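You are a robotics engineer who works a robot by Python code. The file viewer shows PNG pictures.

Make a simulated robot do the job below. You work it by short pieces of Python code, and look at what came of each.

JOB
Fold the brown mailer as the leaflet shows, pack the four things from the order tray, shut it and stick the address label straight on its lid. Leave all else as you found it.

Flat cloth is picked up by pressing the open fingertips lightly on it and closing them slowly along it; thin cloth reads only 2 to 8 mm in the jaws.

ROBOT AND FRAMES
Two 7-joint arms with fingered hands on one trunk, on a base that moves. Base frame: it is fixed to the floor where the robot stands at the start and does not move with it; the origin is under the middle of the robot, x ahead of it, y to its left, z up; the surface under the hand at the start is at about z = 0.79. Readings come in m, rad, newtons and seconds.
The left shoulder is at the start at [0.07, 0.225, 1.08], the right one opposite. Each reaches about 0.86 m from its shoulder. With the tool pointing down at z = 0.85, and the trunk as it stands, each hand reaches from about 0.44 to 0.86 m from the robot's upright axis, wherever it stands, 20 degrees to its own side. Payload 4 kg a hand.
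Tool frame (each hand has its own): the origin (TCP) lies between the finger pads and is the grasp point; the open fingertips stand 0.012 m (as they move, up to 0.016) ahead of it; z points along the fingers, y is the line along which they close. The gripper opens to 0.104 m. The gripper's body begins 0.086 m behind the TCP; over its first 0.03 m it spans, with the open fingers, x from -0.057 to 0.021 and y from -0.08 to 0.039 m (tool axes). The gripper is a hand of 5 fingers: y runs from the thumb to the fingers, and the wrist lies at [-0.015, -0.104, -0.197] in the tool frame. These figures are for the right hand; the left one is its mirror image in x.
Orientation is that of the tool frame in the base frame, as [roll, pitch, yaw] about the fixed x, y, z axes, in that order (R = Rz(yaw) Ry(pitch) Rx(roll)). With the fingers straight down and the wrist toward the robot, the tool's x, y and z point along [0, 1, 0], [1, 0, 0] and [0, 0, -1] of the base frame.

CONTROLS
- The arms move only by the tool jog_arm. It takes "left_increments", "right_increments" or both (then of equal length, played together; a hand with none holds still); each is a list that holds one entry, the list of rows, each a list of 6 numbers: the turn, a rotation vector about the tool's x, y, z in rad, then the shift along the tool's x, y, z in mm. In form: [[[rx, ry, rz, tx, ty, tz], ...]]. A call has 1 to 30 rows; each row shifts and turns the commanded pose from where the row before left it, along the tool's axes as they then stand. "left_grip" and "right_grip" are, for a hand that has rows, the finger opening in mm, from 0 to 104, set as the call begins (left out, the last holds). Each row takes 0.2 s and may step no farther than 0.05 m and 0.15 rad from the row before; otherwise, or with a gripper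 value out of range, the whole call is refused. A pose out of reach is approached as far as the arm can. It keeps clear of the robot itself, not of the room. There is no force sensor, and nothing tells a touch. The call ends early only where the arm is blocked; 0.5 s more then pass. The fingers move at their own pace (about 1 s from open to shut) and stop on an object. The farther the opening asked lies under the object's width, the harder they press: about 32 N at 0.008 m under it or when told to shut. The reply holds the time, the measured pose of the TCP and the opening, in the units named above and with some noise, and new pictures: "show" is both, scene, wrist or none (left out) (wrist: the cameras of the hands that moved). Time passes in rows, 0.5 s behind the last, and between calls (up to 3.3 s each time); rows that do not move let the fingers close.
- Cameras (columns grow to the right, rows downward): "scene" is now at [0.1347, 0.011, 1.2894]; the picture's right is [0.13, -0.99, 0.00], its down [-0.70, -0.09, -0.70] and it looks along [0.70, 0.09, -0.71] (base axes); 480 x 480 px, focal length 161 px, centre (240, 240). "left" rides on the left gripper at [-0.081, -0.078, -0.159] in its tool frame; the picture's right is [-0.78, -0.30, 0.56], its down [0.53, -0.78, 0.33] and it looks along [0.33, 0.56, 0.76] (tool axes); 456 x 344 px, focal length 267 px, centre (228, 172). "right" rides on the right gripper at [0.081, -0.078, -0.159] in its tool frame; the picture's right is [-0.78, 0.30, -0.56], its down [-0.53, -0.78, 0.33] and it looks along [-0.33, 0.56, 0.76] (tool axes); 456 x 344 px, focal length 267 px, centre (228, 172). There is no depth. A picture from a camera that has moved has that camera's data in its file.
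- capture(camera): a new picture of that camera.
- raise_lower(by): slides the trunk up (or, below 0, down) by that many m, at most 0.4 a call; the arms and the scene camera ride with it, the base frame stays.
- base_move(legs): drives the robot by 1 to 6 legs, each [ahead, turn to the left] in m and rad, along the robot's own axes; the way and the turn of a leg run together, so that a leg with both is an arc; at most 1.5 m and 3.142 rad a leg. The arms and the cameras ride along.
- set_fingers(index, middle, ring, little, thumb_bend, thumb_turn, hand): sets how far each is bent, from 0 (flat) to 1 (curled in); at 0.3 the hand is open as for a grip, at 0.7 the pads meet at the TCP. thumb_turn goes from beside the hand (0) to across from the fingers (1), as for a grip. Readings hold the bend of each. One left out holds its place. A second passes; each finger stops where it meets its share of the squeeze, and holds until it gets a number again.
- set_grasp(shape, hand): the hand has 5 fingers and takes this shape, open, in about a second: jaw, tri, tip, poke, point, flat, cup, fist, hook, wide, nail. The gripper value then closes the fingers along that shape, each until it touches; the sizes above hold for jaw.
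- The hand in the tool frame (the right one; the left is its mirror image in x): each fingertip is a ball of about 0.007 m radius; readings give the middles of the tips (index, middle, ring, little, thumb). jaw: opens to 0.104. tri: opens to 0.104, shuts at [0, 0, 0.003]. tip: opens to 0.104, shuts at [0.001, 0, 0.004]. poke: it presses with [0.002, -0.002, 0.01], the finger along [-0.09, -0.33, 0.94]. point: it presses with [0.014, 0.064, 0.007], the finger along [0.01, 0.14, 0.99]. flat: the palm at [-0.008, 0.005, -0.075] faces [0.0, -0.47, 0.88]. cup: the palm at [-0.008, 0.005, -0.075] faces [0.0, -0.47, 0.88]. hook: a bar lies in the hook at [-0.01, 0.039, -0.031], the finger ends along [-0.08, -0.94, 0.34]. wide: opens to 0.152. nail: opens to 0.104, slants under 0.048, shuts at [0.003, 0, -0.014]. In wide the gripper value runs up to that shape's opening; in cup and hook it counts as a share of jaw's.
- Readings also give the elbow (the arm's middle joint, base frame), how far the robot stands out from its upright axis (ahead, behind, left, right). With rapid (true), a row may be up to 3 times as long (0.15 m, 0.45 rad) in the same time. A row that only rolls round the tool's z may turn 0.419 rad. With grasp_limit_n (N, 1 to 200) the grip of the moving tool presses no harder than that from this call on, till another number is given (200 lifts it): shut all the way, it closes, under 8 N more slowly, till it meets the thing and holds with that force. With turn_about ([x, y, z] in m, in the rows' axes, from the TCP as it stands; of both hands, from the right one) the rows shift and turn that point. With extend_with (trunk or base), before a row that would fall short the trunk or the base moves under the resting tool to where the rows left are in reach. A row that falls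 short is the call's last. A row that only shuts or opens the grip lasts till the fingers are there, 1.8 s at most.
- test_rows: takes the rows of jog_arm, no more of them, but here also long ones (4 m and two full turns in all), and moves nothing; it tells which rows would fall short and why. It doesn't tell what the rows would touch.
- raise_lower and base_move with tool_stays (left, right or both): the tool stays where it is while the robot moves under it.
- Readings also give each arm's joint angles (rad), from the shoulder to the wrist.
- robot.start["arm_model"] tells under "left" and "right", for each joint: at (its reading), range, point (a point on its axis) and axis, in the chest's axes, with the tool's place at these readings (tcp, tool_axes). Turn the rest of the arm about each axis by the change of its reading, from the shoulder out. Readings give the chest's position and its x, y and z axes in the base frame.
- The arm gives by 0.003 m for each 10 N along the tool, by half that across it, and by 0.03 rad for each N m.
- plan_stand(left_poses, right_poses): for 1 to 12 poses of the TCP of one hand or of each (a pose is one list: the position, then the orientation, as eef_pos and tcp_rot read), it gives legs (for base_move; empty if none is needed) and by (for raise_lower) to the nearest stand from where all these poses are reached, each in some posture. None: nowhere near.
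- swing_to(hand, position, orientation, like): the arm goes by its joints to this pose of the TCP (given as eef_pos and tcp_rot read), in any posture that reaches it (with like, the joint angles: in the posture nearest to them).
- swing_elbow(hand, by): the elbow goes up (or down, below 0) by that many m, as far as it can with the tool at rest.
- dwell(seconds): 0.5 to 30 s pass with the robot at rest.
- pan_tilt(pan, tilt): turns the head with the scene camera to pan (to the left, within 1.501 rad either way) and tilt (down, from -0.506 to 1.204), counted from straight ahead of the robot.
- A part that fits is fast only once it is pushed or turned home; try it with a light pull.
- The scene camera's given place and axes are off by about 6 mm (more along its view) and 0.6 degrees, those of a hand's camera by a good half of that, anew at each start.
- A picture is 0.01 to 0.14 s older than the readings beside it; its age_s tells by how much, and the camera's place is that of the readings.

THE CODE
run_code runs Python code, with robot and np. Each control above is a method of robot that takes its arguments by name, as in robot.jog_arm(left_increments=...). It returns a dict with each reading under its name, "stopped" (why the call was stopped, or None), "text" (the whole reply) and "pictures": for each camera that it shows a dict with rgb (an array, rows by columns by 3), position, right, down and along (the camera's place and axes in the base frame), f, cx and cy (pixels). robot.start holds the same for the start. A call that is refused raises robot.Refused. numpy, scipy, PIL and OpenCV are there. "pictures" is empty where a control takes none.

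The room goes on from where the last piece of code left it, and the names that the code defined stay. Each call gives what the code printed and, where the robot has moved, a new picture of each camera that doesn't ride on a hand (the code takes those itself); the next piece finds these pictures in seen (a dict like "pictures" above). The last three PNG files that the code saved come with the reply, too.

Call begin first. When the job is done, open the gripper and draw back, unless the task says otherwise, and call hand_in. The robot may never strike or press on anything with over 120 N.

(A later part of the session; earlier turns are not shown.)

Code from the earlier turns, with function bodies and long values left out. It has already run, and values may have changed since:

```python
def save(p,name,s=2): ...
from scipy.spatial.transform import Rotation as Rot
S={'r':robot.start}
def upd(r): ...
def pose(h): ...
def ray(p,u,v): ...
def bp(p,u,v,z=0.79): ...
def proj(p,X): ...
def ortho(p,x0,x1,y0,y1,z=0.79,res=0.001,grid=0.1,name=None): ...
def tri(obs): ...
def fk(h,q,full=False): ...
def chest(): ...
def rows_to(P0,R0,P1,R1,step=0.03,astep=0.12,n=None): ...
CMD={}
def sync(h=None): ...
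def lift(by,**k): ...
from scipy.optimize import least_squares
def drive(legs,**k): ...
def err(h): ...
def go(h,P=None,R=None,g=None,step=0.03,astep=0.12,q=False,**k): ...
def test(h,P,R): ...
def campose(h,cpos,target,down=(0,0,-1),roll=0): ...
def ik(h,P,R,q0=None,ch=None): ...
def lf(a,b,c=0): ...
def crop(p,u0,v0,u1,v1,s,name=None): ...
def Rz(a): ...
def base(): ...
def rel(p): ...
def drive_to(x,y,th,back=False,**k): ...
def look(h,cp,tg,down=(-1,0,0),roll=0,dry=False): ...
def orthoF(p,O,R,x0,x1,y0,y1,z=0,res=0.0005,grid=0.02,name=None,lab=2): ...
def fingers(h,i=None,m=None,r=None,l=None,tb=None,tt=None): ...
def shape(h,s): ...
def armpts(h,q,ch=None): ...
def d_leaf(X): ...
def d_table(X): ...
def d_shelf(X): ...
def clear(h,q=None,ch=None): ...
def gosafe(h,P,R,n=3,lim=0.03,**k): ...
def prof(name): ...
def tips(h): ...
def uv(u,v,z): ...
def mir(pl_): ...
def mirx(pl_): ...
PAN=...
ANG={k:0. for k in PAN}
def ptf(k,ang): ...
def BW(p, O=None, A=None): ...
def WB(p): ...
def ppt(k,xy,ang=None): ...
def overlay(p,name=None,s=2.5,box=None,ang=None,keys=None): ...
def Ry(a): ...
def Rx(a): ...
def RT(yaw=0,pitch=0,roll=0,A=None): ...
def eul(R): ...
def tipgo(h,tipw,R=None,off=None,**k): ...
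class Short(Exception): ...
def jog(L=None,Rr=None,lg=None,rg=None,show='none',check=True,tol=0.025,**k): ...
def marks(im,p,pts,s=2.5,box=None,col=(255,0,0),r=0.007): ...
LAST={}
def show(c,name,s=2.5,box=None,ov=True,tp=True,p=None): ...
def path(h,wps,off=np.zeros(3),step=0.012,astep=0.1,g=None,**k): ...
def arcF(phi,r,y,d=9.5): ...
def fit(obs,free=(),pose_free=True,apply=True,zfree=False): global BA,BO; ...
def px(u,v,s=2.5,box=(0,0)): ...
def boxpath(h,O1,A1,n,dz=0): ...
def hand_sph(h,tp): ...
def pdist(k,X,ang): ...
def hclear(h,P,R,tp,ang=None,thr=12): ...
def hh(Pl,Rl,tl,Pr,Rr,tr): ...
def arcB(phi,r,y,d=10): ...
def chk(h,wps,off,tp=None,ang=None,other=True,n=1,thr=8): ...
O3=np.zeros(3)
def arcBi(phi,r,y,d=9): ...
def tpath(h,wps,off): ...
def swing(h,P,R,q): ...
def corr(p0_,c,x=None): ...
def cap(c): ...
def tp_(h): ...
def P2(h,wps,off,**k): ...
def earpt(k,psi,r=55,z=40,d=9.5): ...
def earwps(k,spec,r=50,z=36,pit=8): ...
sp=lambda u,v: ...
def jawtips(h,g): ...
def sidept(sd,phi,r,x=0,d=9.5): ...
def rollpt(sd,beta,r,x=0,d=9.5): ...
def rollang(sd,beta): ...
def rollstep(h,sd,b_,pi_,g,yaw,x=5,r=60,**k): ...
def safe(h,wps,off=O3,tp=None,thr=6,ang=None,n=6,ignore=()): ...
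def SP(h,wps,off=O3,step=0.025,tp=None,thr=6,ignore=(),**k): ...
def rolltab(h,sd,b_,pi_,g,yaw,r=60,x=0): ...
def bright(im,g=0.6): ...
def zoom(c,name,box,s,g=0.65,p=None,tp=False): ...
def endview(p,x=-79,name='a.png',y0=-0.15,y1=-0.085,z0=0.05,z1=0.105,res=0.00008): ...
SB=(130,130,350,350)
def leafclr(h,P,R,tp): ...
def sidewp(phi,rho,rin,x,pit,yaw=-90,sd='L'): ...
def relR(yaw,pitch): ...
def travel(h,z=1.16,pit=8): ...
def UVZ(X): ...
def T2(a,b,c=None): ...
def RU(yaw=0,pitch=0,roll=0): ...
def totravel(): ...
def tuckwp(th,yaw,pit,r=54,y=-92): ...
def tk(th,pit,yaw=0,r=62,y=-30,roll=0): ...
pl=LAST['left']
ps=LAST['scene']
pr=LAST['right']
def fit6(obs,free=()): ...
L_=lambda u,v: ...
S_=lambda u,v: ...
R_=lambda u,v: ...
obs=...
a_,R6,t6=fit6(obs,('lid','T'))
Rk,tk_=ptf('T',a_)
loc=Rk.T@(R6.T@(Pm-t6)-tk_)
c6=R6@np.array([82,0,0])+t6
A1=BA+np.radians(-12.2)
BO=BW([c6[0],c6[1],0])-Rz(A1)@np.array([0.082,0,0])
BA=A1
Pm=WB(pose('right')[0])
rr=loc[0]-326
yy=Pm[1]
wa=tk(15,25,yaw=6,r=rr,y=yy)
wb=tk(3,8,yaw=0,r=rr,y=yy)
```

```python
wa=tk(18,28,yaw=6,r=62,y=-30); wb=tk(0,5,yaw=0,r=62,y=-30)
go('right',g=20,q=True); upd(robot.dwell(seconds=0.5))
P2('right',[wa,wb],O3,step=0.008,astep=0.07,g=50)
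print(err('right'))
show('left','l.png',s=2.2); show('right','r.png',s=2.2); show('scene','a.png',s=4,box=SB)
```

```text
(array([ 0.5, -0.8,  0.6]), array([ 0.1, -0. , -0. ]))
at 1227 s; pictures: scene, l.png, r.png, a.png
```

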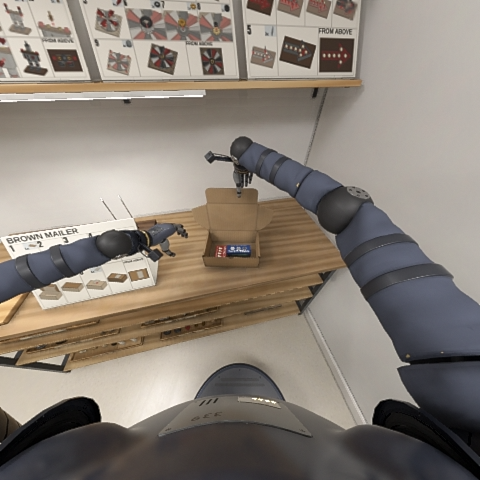

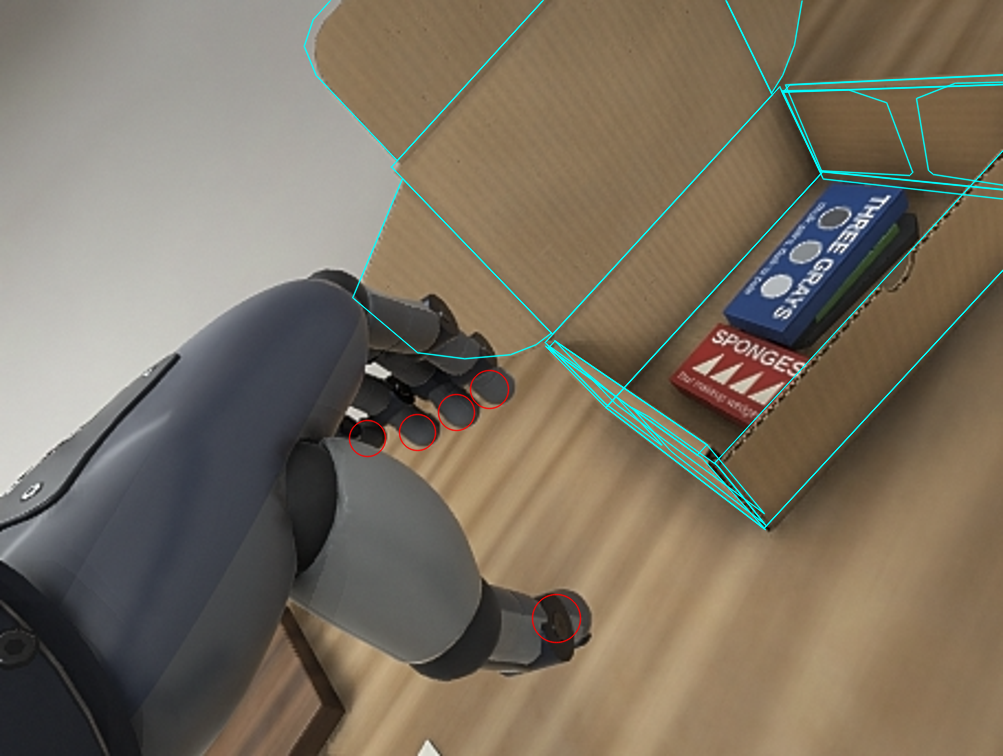

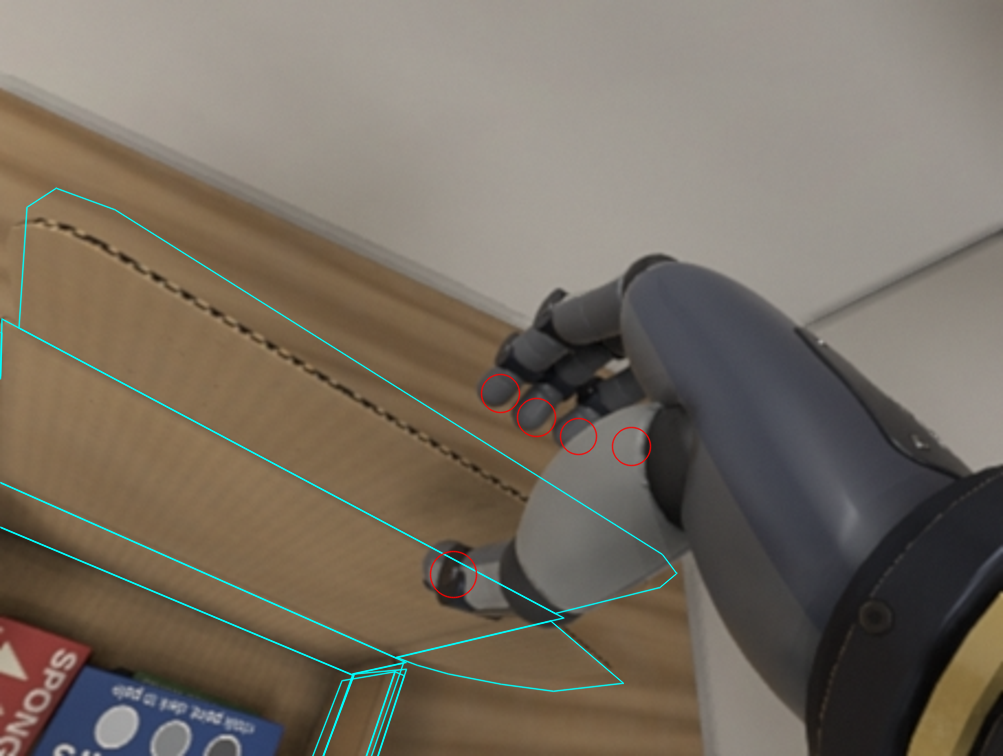

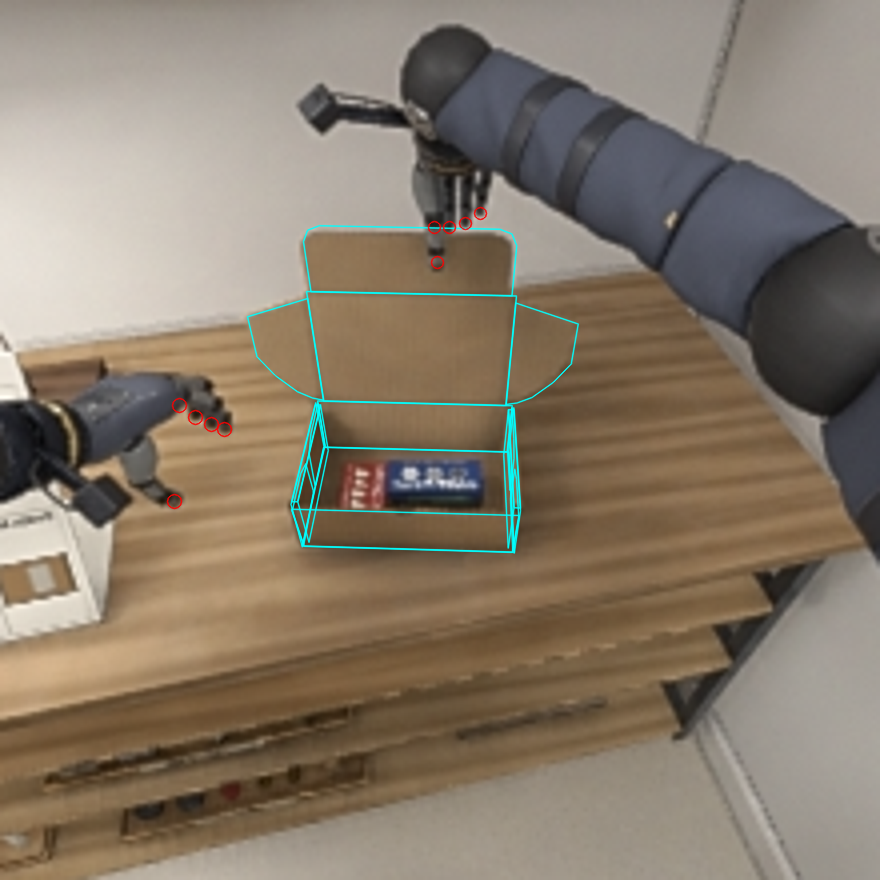

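```python
ANG['T']=9
wl=[(BW([-65,180,190]),RT(-55,5)),(BW([-50,130,150]),RT(-88,0)),(BW([-45,124.5,120]),RT(-90,0))]
chk('left',wl+[(BW([-45,124.5,56]),RT(-90,0))],O3,tp=jawtips('left',45))
print(tpath('left',wl+[(BW([-45,124.5,56]),RT(-90,0))],O3))
SP('left',wl,g=45)
print(clear('left'),err('left'),S['r']['left_joint angles'])
show('left','l.png',s=2.2); show('scene','a.png',s=4,box=SB)
```

```text
0 [-65. 180. 190.] {}   
1 [-50. 130. 150.] {}   
2 [-45. 124. 120.] {}   
3 [-45. 124.  56.] {}   
every row is in reach
{'leaf': (0.083, 'fore'), 'table': (0.166, 'hand'), 'shelf': (0.288, 'fore'), 'rwall': (0.669, 'hand'), 'bwall': (0.38, 'fore')} (array([ 0.1,  0.2, -1.7]), array([-0.2,  0.2,  0.1])) [1.283, 0.541, -1.431, 0.983, 2.007, -1.215, -1.328]
at 1231 s; pictures: scene, l.png, a.png
```

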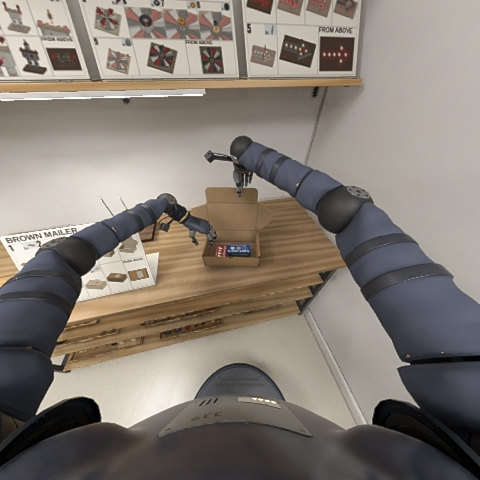

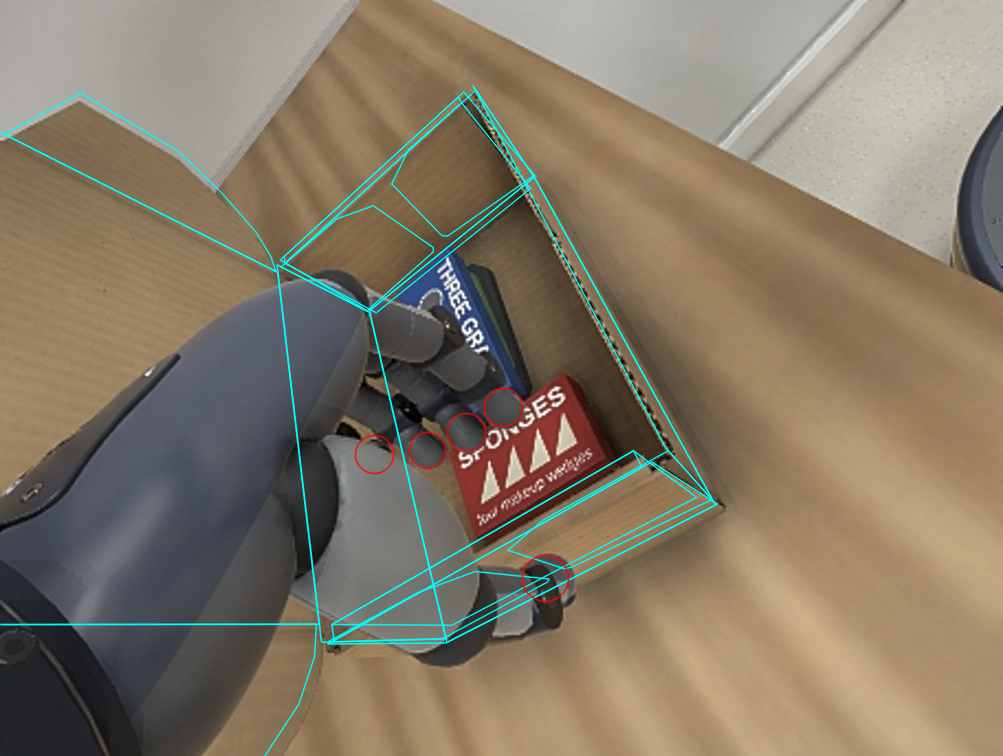

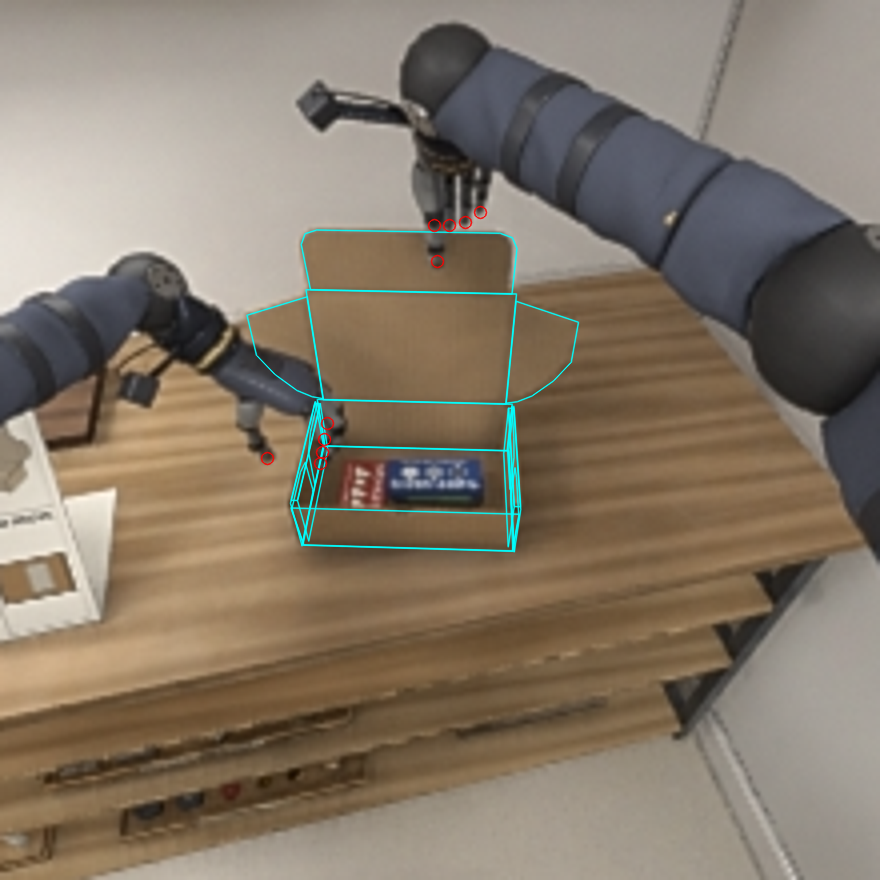

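```python
P2('left',[(BW([-45,127,100]),RT(-90,0)),(BW([-45,127,59]),RT(-90,0))],O3,step=0.012)
print(clear('left'))
go('left',g=0,grasp_limit_n=28); upd(robot.dwell(seconds=0.6))
print(WB(tips('left')).round(1))
go('left',CMD['left'][0]-[0,0,0.005],step=0.003)
w0=tk(9,12,r=62,y=-30)
go('right',w0[0],w0[1],step=0.008)
go('right',g=0,grasp_limit_n=25); upd(robot.dwell(seconds=0.6))
print(WB(tips('right')).round(1))
show('left','l.png',s=2.2); show('scene','a.png',s=4,box=SB)
```

```text
{'leaf': (0.073, 'fore'), 'table': (0.105, 'hand'), 'shelf': (0.337, 'fore'), 'rwall': (0.669, 'hand'), 'bwall': (0.379, 'fore')}
left at [ 0.6853 -0.3114  0.849 ] err [ 1.4  0.2 -3. ] [-0.2  0.   0. ] w 0.0077
[[-50.5 119.6  51.8]
 [-32.7 118.9  52.3]
 [-17.1 118.5  55.6]
 [ -1.5 120.2  67.7]
 [-44.6 137.7  53. ]]
left at [ 0.6849 -0.3126  0.8494] err [ 1.  -1.   2.4] [-0.3  0.  -0.2] w 0.0033
right at [ 0.8334 -0.4548  1.0975] err [ 1.1  0.8 -1. ] [ 0.2  0.1 -0.1] w 0.0504
right at [ 0.8336 -0.4545  1.0972] err [ 1.3  1.1 -1.3] [0.1 0.3 0.1] w 0.0
[[ 95.7 -26.  302.9]
 [ 95.9 -41.3 302.7]
 [ 96.8 -57.3 304.8]
 [ 96.1 -72.4 317.8]
 [ 83.5 -31.8 299.1]]
at 1240 s; pictures: scene, l.png, a.png
```

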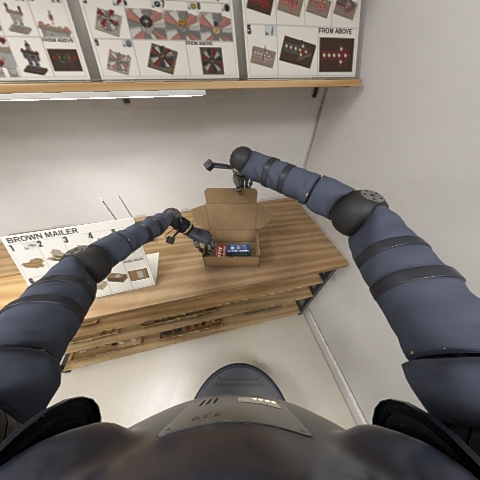

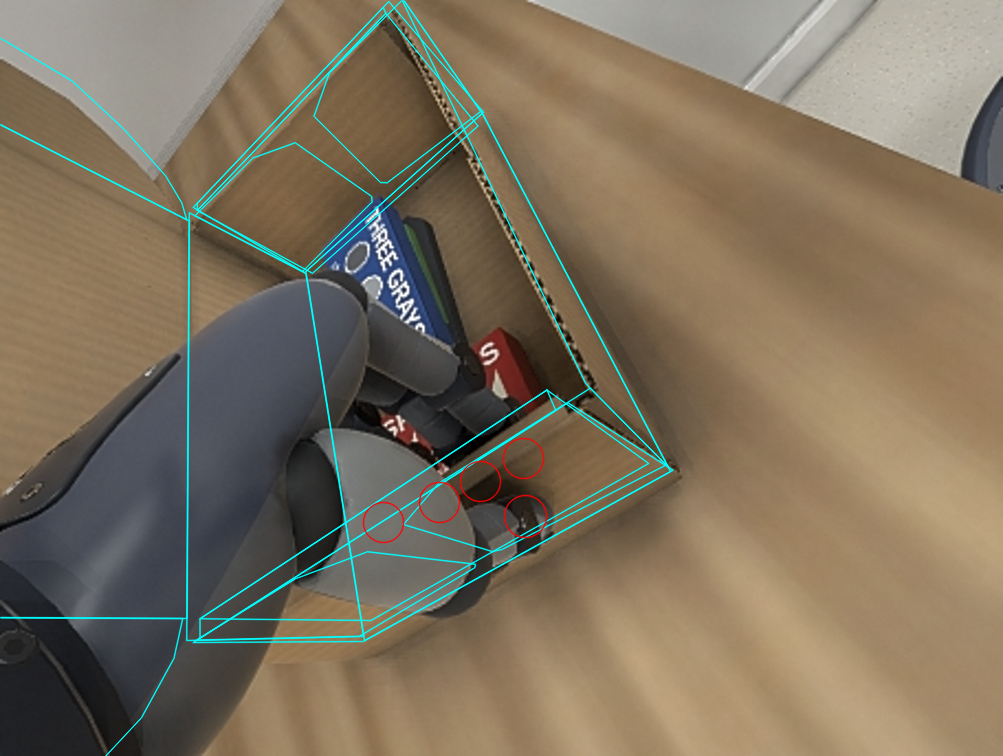

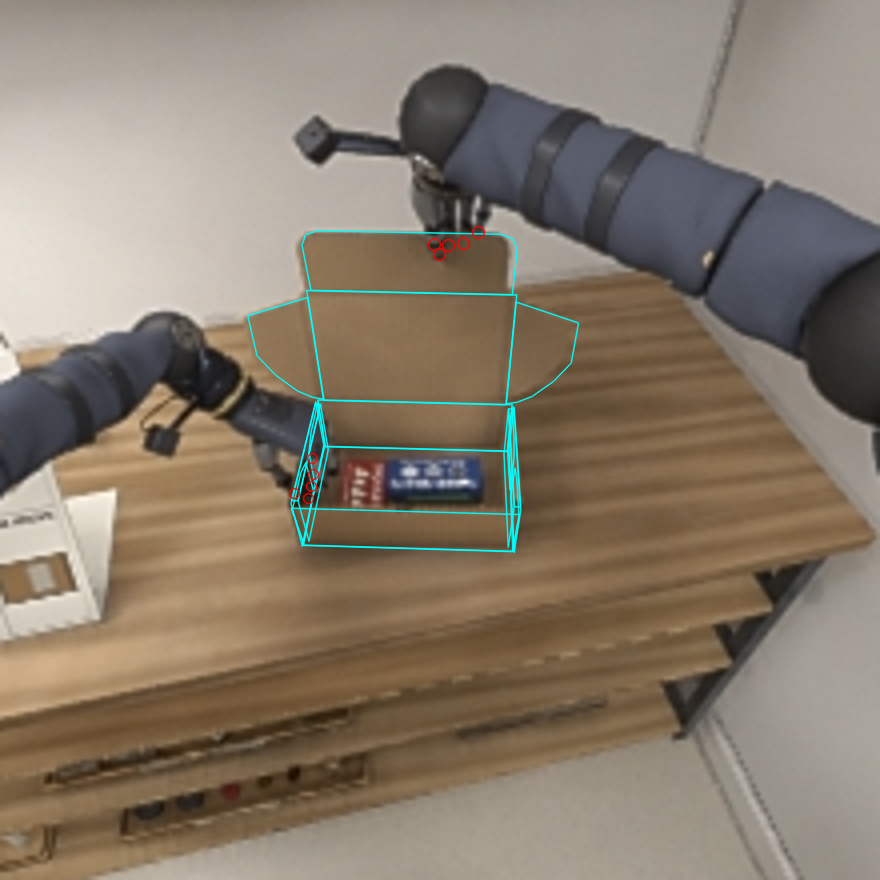

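```python
w=[tk(t,t+p_,r=62,y=-30) for t,p_ in [(14,3),(20,3),(25,2),(30,1),(35,0),(40,-1),(45,-2),(50,-3),(55,-4)]]
P2('right',w,O3,step=0.008,astep=0.07)
ANG['T']=55
print(WB(tips('right')).round(1),err('right'),err('left'))
show('left','l.png',s=2.2); show('right','r.png',s=2.2); show('scene','a.png',s=4,box=SB)
```

```text
[[ 51.8 -26.  288. ]
 [ 54.4 -42.2 289.3]
 [ 51.6 -58.6 291.4]
 [ 42.8 -73.7 300.9]
 [ 44.6 -32.2 280.1]] (array([ 0.6, -1.1,  4.2]), array([-0. , -0.3,  0.3])) (array([ 1.2, -1. ,  3.3]), array([-0.1, -0. , -0.2]))
at 1243 s; pictures: scene, l.png, r.png, a.png
```

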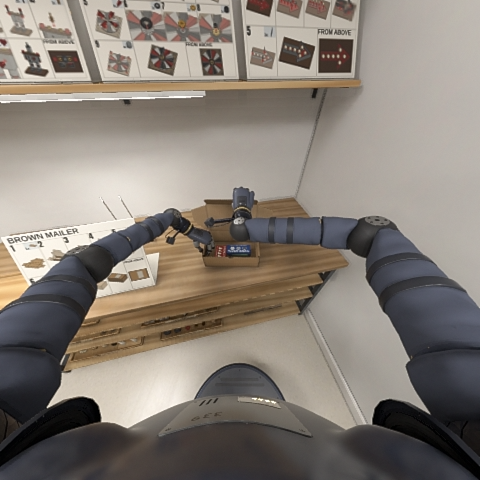

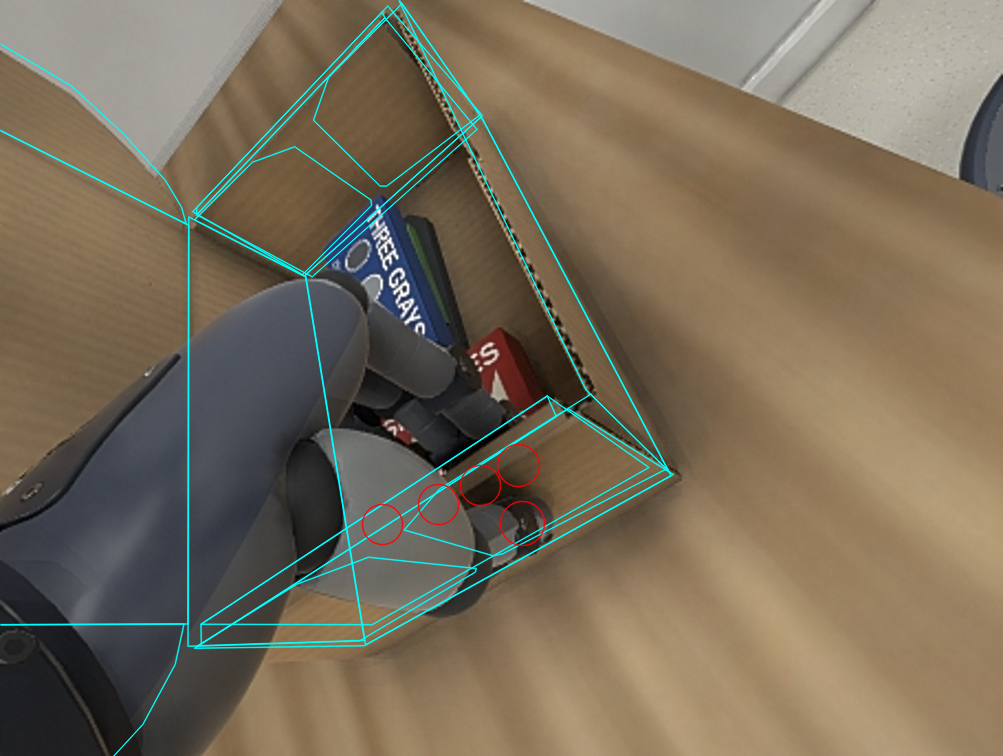

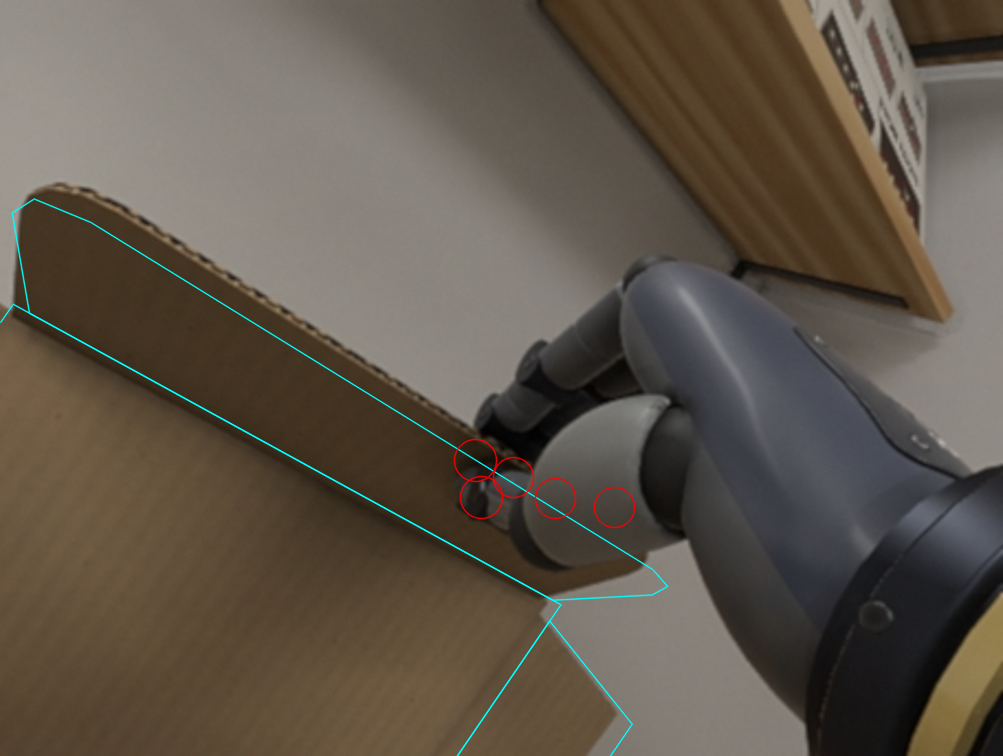

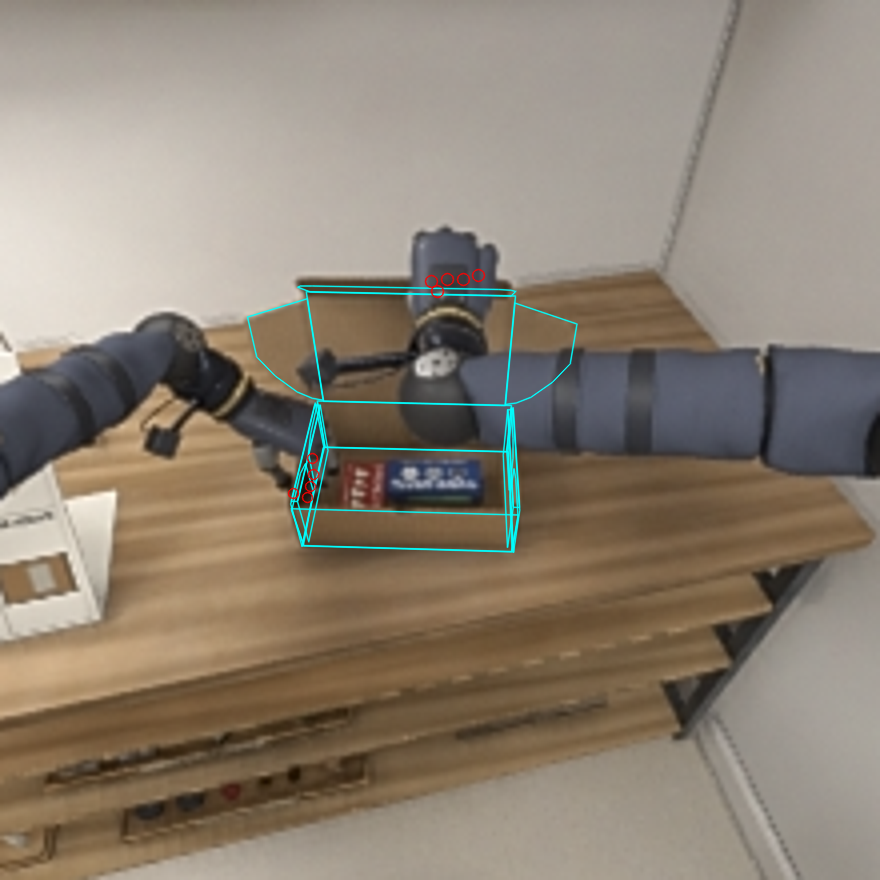

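```python
w=[tk(t,p_,r=62,y=-30) for t,p_ in [(62,57),(70,63),(78,69),(86,74),(94,79),(100,82),(106,85)]]
chk('right',w,O3); print(tpath('right',w,O3))
P2('right',w,O3,step=0.008,astep=0.07)
ANG['T']=104
print(WB(tips('right')).round(1),err('right'),err('left'),clear('right'))
show('left','l.png',s=2.2); show('right','r.png',s=2.2); show('scene','a.png',s=4,box=SB)
```

```text
0 [ 42. -30. 277.] {'T': (-5, 'idx')}   
1 [ 38. -30. 269.] {'T': (-5, 'idx')}   
2 [ 35. -30. 261.] {'T': (-5, 'idx')}   
3 [ 33. -30. 253.] {'T': (-6, 'idx')}   
4 [ 33. -30. 244.] {'T': (-6, 'idx')}   
5 [ 33. -30. 237.] {'T': (-6, 'idx')}   
6 [ 34. -30. 231.] {'T': (-6, 'idx')}   
every row is in reach
[[ 37.8 -26.1 236.3]
 [ 39.2 -42.3 238.7]
 [ 34.6 -59.9 237.5]
 [ 22.  -73.7 238.4]
 [ 37.3 -31.5 225.8]] (array([ 0.5, -1.1,  1.9]), array([ 0.2, -0.4,  0.3])) (array([ 1.1, -1. ,  3.3]), array([-0.1, -0. , -0.2])) {'leaf': (0.272, 'cam'), 'table': (0.103, 'fore'), 'shelf': (0.421, 'hand'), 'rwall': (0.303, 'upper'), 'bwall': (0.478, 'hand')}
at 1246 s; pictures: scene, l.png, r.png, a.png
```

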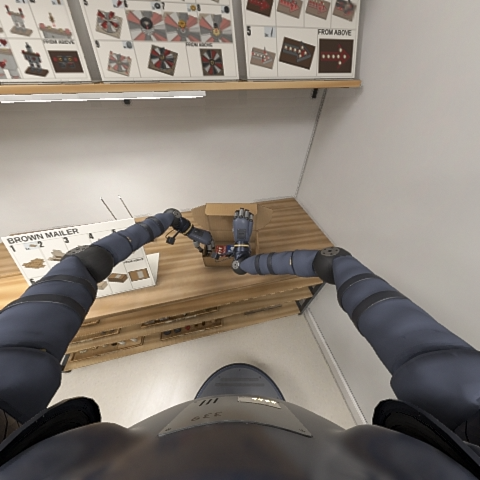

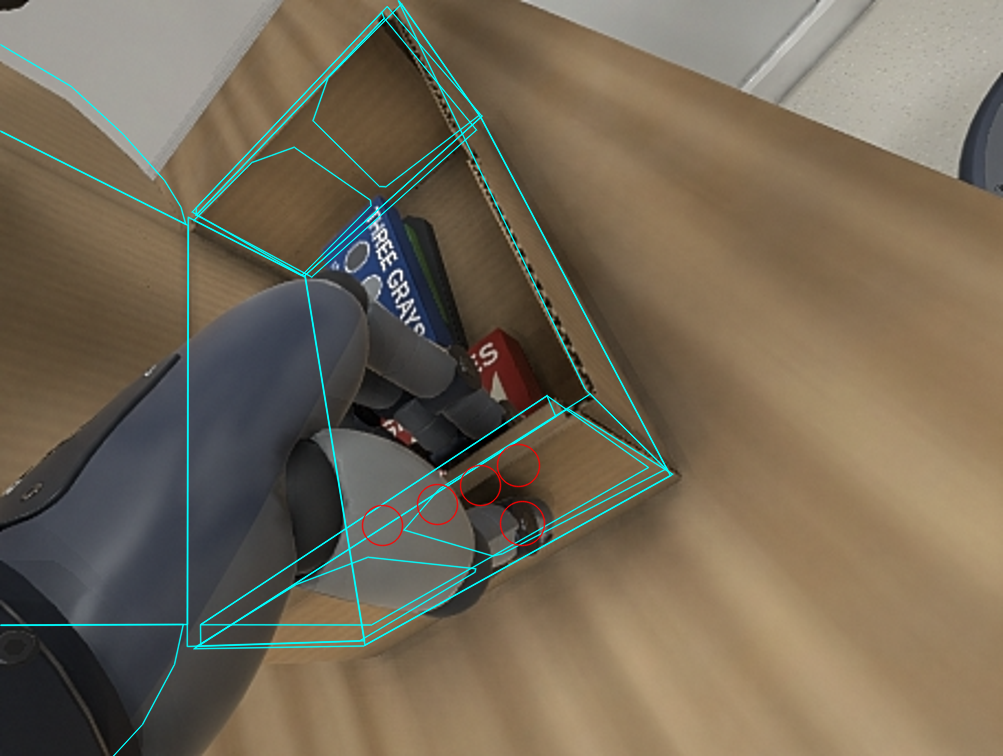

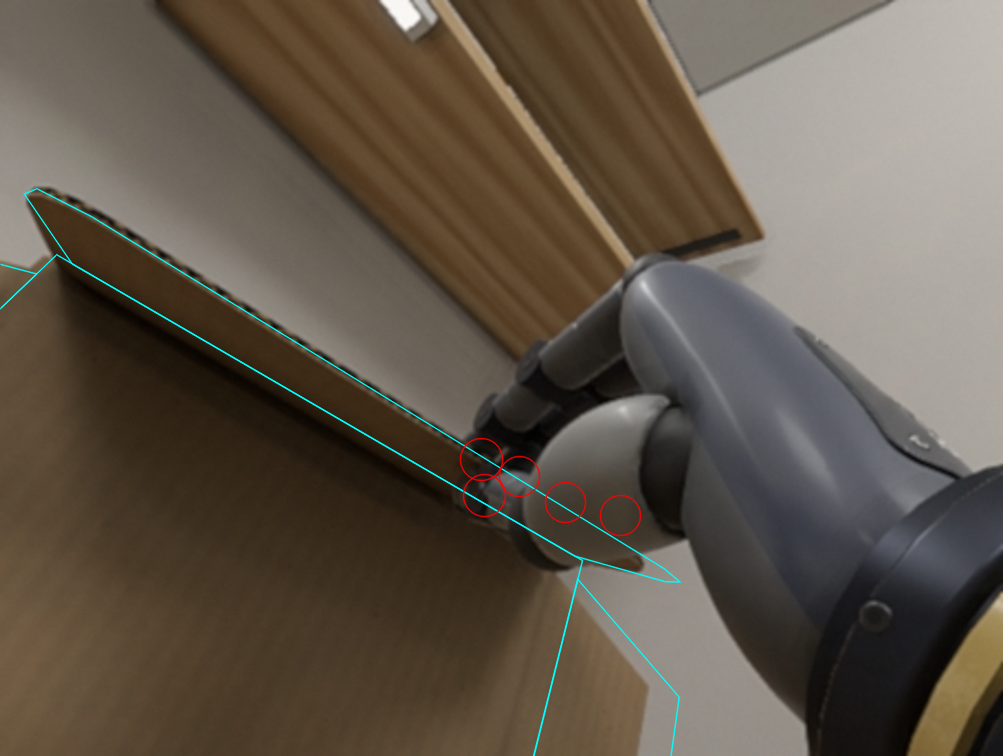

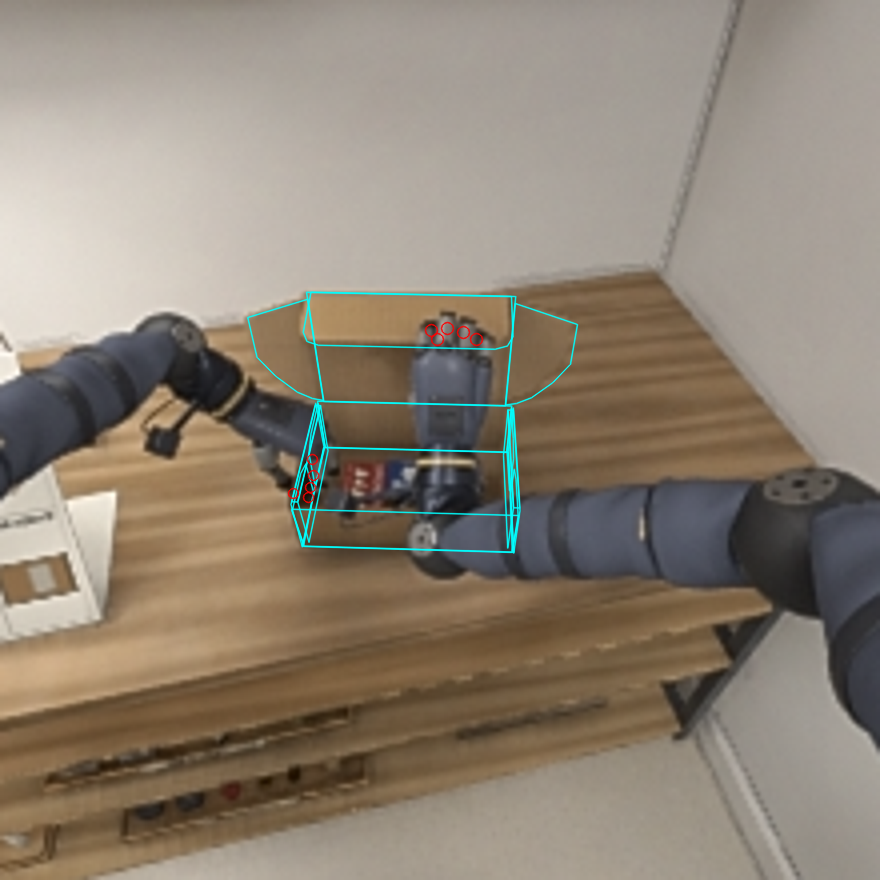

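```python
g_=80; jt=jawtips('right',g_); off=jt[1]
def tq(th,pit,r=57,y=-40,yaw=0): return (BW(ppt('T',(326+r,y,-9.5),{**ANG,'T':th})[0]),RT(yaw,pit),{'T':max(th,68)})
w=[tq(66,70),tq(66,45),tq(80,45),tq(95,45),tq(108,47),tq(118,50),tq(127,53),tq(135,56)]
chk('right',w,off,tp=jt,thr=10); print(tpath('right',w,off))
go('right',g=g_,q=True); upd(robot.dwell(seconds=0.5))
print(WB(tips('right')).round(1))
P2('right',w[:2],off,step=0.015,astep=0.1)
ANG['T']=70
show('right','r.png',s=2.2); show('scene','a.png',s=4,box=SB)
```

```text
0 [ 48. -40. 278.] {'T': (-1, 'lit')}   
1 [ 48. -40. 278.] {'T': (1, 'idx')}   
2 [ 41. -40. 266.] {'T': (-1, 'idx')}   
3 [ 37. -40. 251.] {'T': (-1, 'idx')}   
4 [ 37. -40. 238.] {'T': (-1, 'idx')}   
5 [ 39. -40. 228.] {'T': (-1, 'mid')}   
6 [ 42. -40. 220.] {'T': (0, 'mid')}   
7 [ 46. -40. 213.] {'T': (-1, 'mid')}   
every row is in reach
[[ 44.4 -25.  275.9]
 [ 44.2 -42.  275.3]
 [ 40.5 -59.1 276.3]
 [ 24.9 -74.5 279.1]
 [ 35.  -30.7 181.6]]
at 1250 s; pictures: scene, r.png, a.png
```

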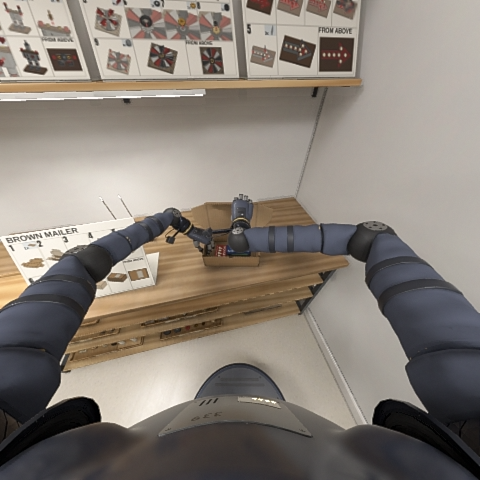

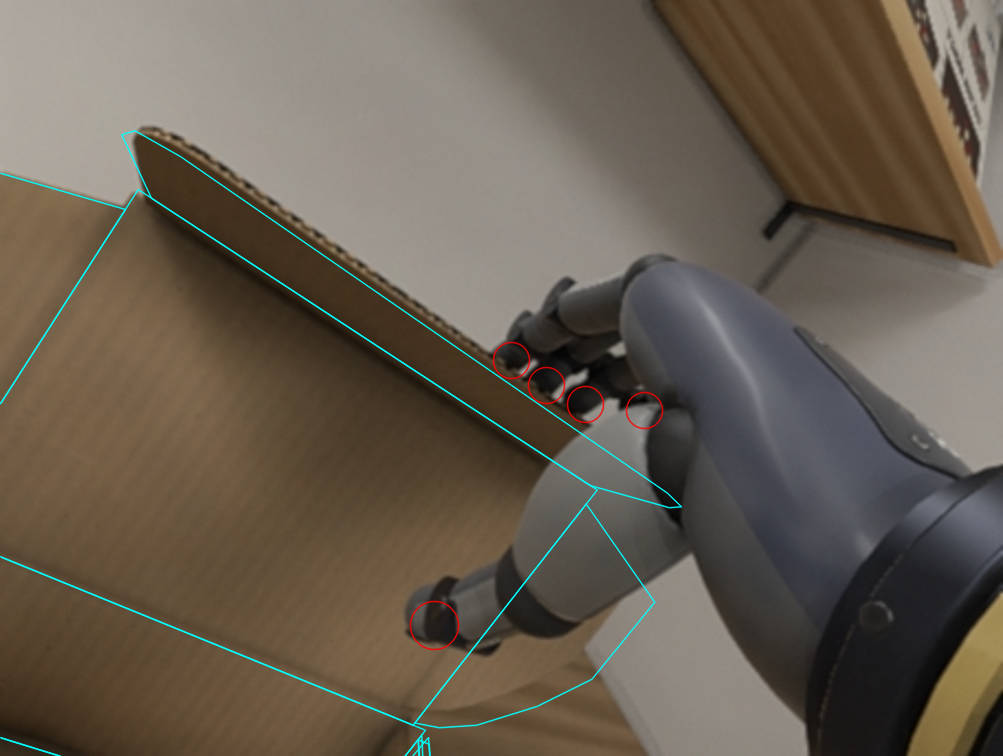

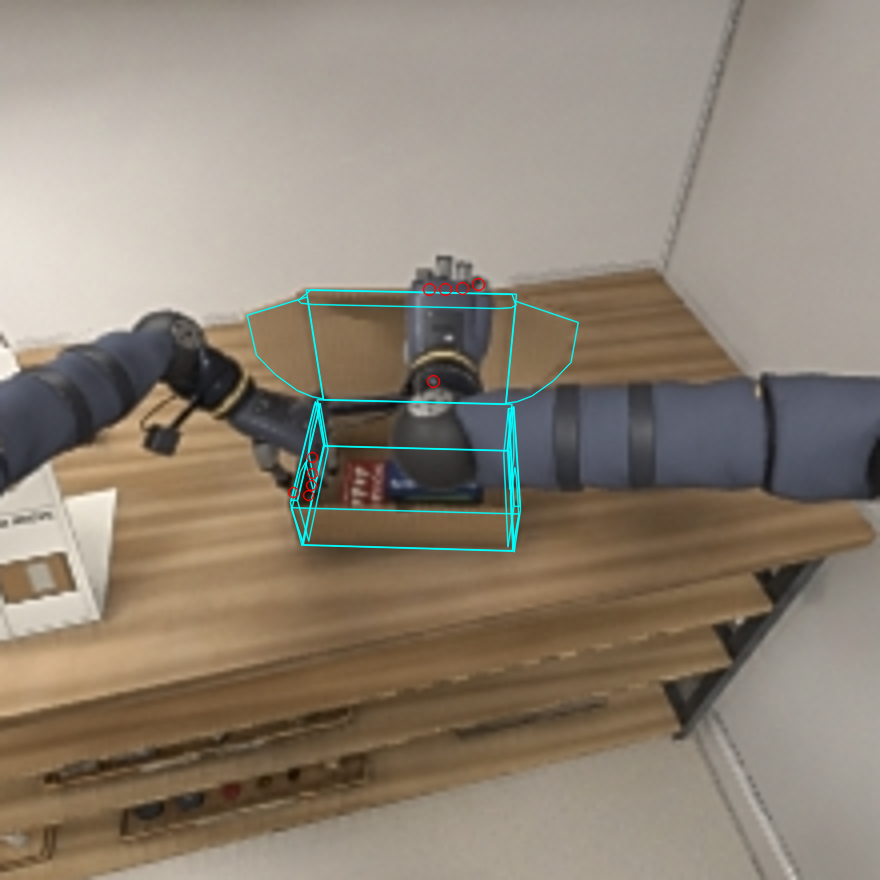

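```python
P2('right',w[2:],off,step=0.008,astep=0.07)
ANG['T']=135
print(WB(tips('right')).round(1),err('right'),err('left'))
show('left','l.png',s=2.2); show('right','r.png',s=2.2); show('scene','a.png',s=4,box=SB)
```

```text
[[ 46.7 -22.6 214.5]
 [ 48.8 -39.4 216.3]
 [ 43.5 -56.6 216.7]
 [ 31.1 -72.1 226.6]
 [ -6.4 -28.3 136. ]] (array([-0.1,  0.1,  1.8]), array([ 0.3, -0.4,  0.1])) (array([ 1.2, -1.2,  3.2]), array([-0.1, -0. , -0.2]))
at 1253 s; pictures: scene, l.png, r.png, a.png
```

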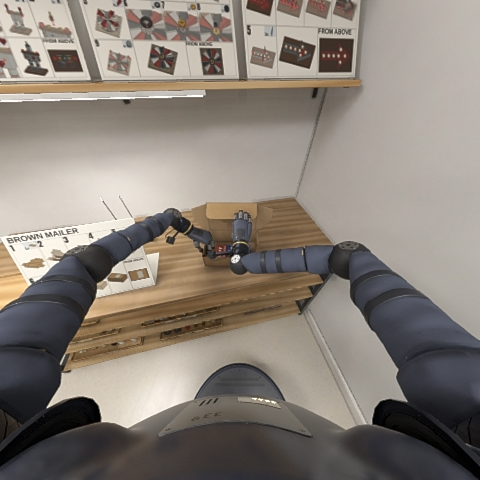

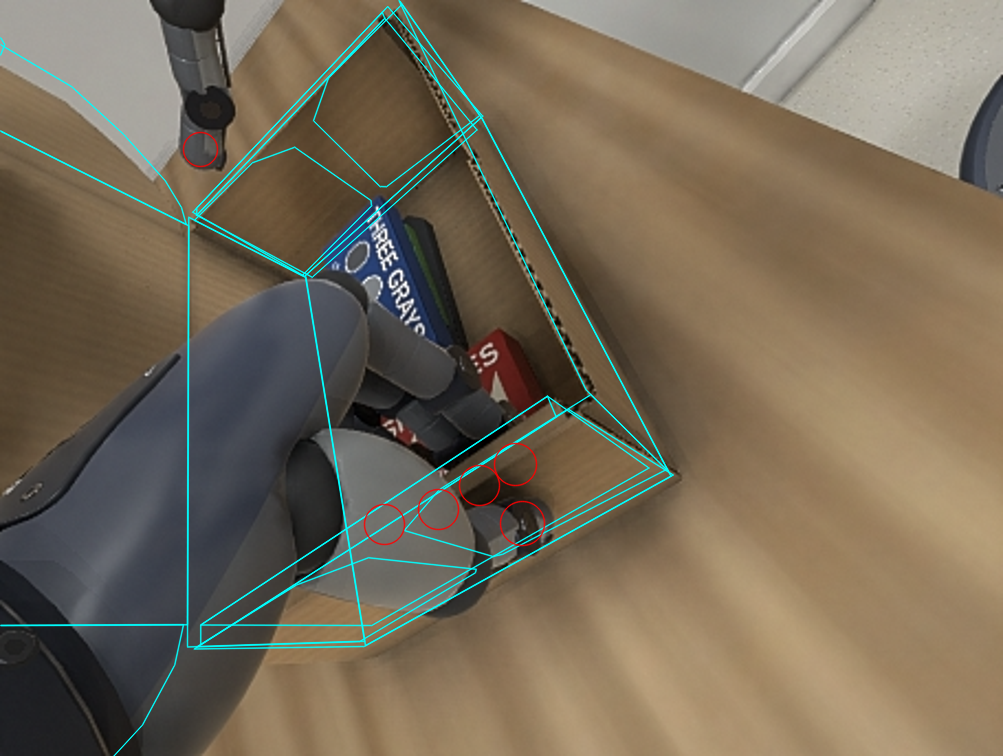

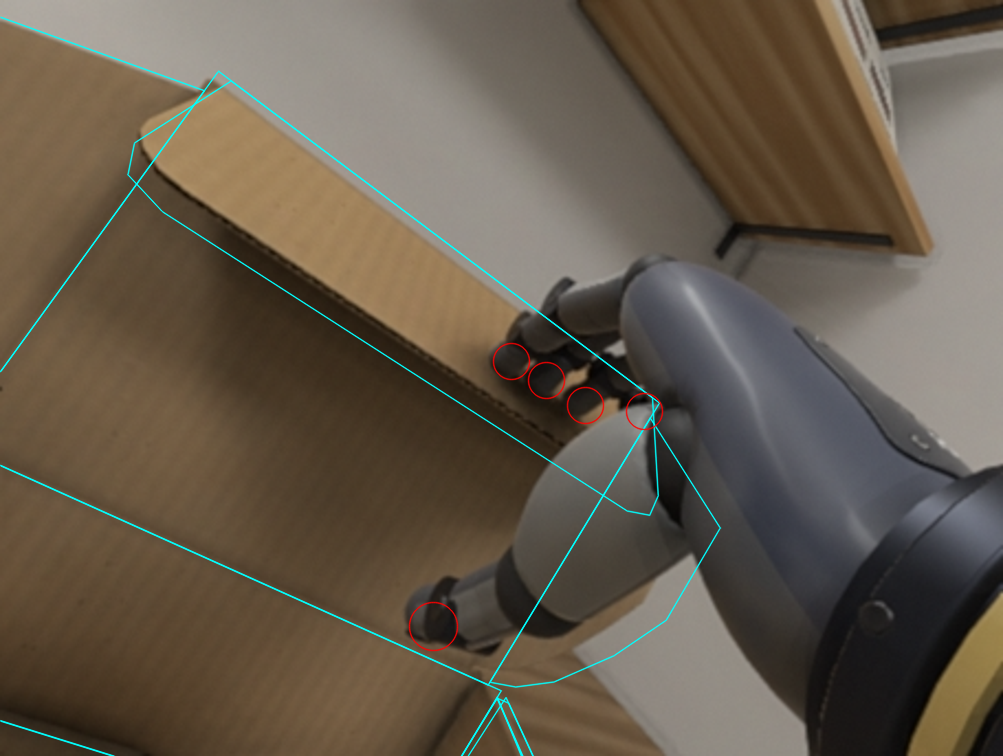

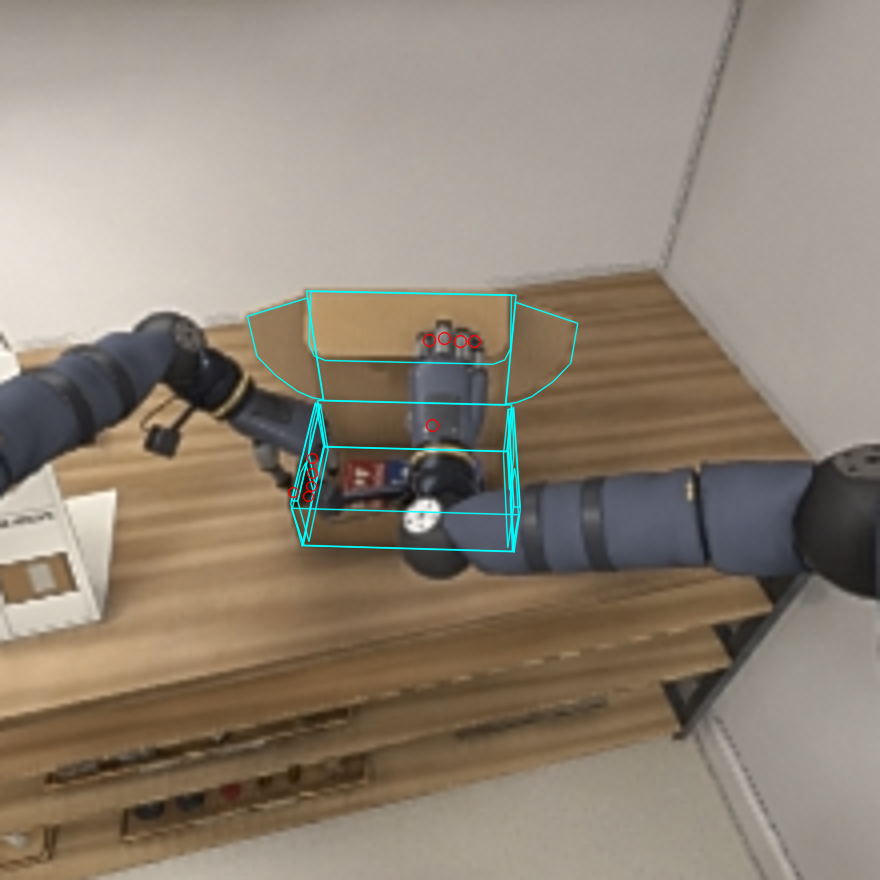

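```python
pr=LAST['right']; R_=lambda u,v:px(u,v,2.2)
TE=((404,-90),(404,90))
fit([(pr,'lid',(326,118),R_(208,80)),(pr,'T',TE,R_(300,278)),(pr,'T',TE,R_(500,405))],free=('lid','T'),pose_free=False,apply=False)
P2('right',[tq(120,52),tq(105,47),tq(88,45),tq(75,45,r=62)],off,step=0.01,astep=0.07)
ANG['T']=94
SP('right',[(BW([-30,-60,290]),RT(5,45)),(BW([-60,-230,260]),RT(25,35))],off,ignore=('T',))
show('right','r.png',s=2.2); show('scene','a.png',s=4,box=SB)
```

```text
shift [0. 0. 0. 0.] {'lid': np.float64(-2.2), 'T': np.float64(130.8)} res [ 5.4 -1.3 -0.9  1. ]
at 1258 s; pictures: scene, r.png, a.png
```

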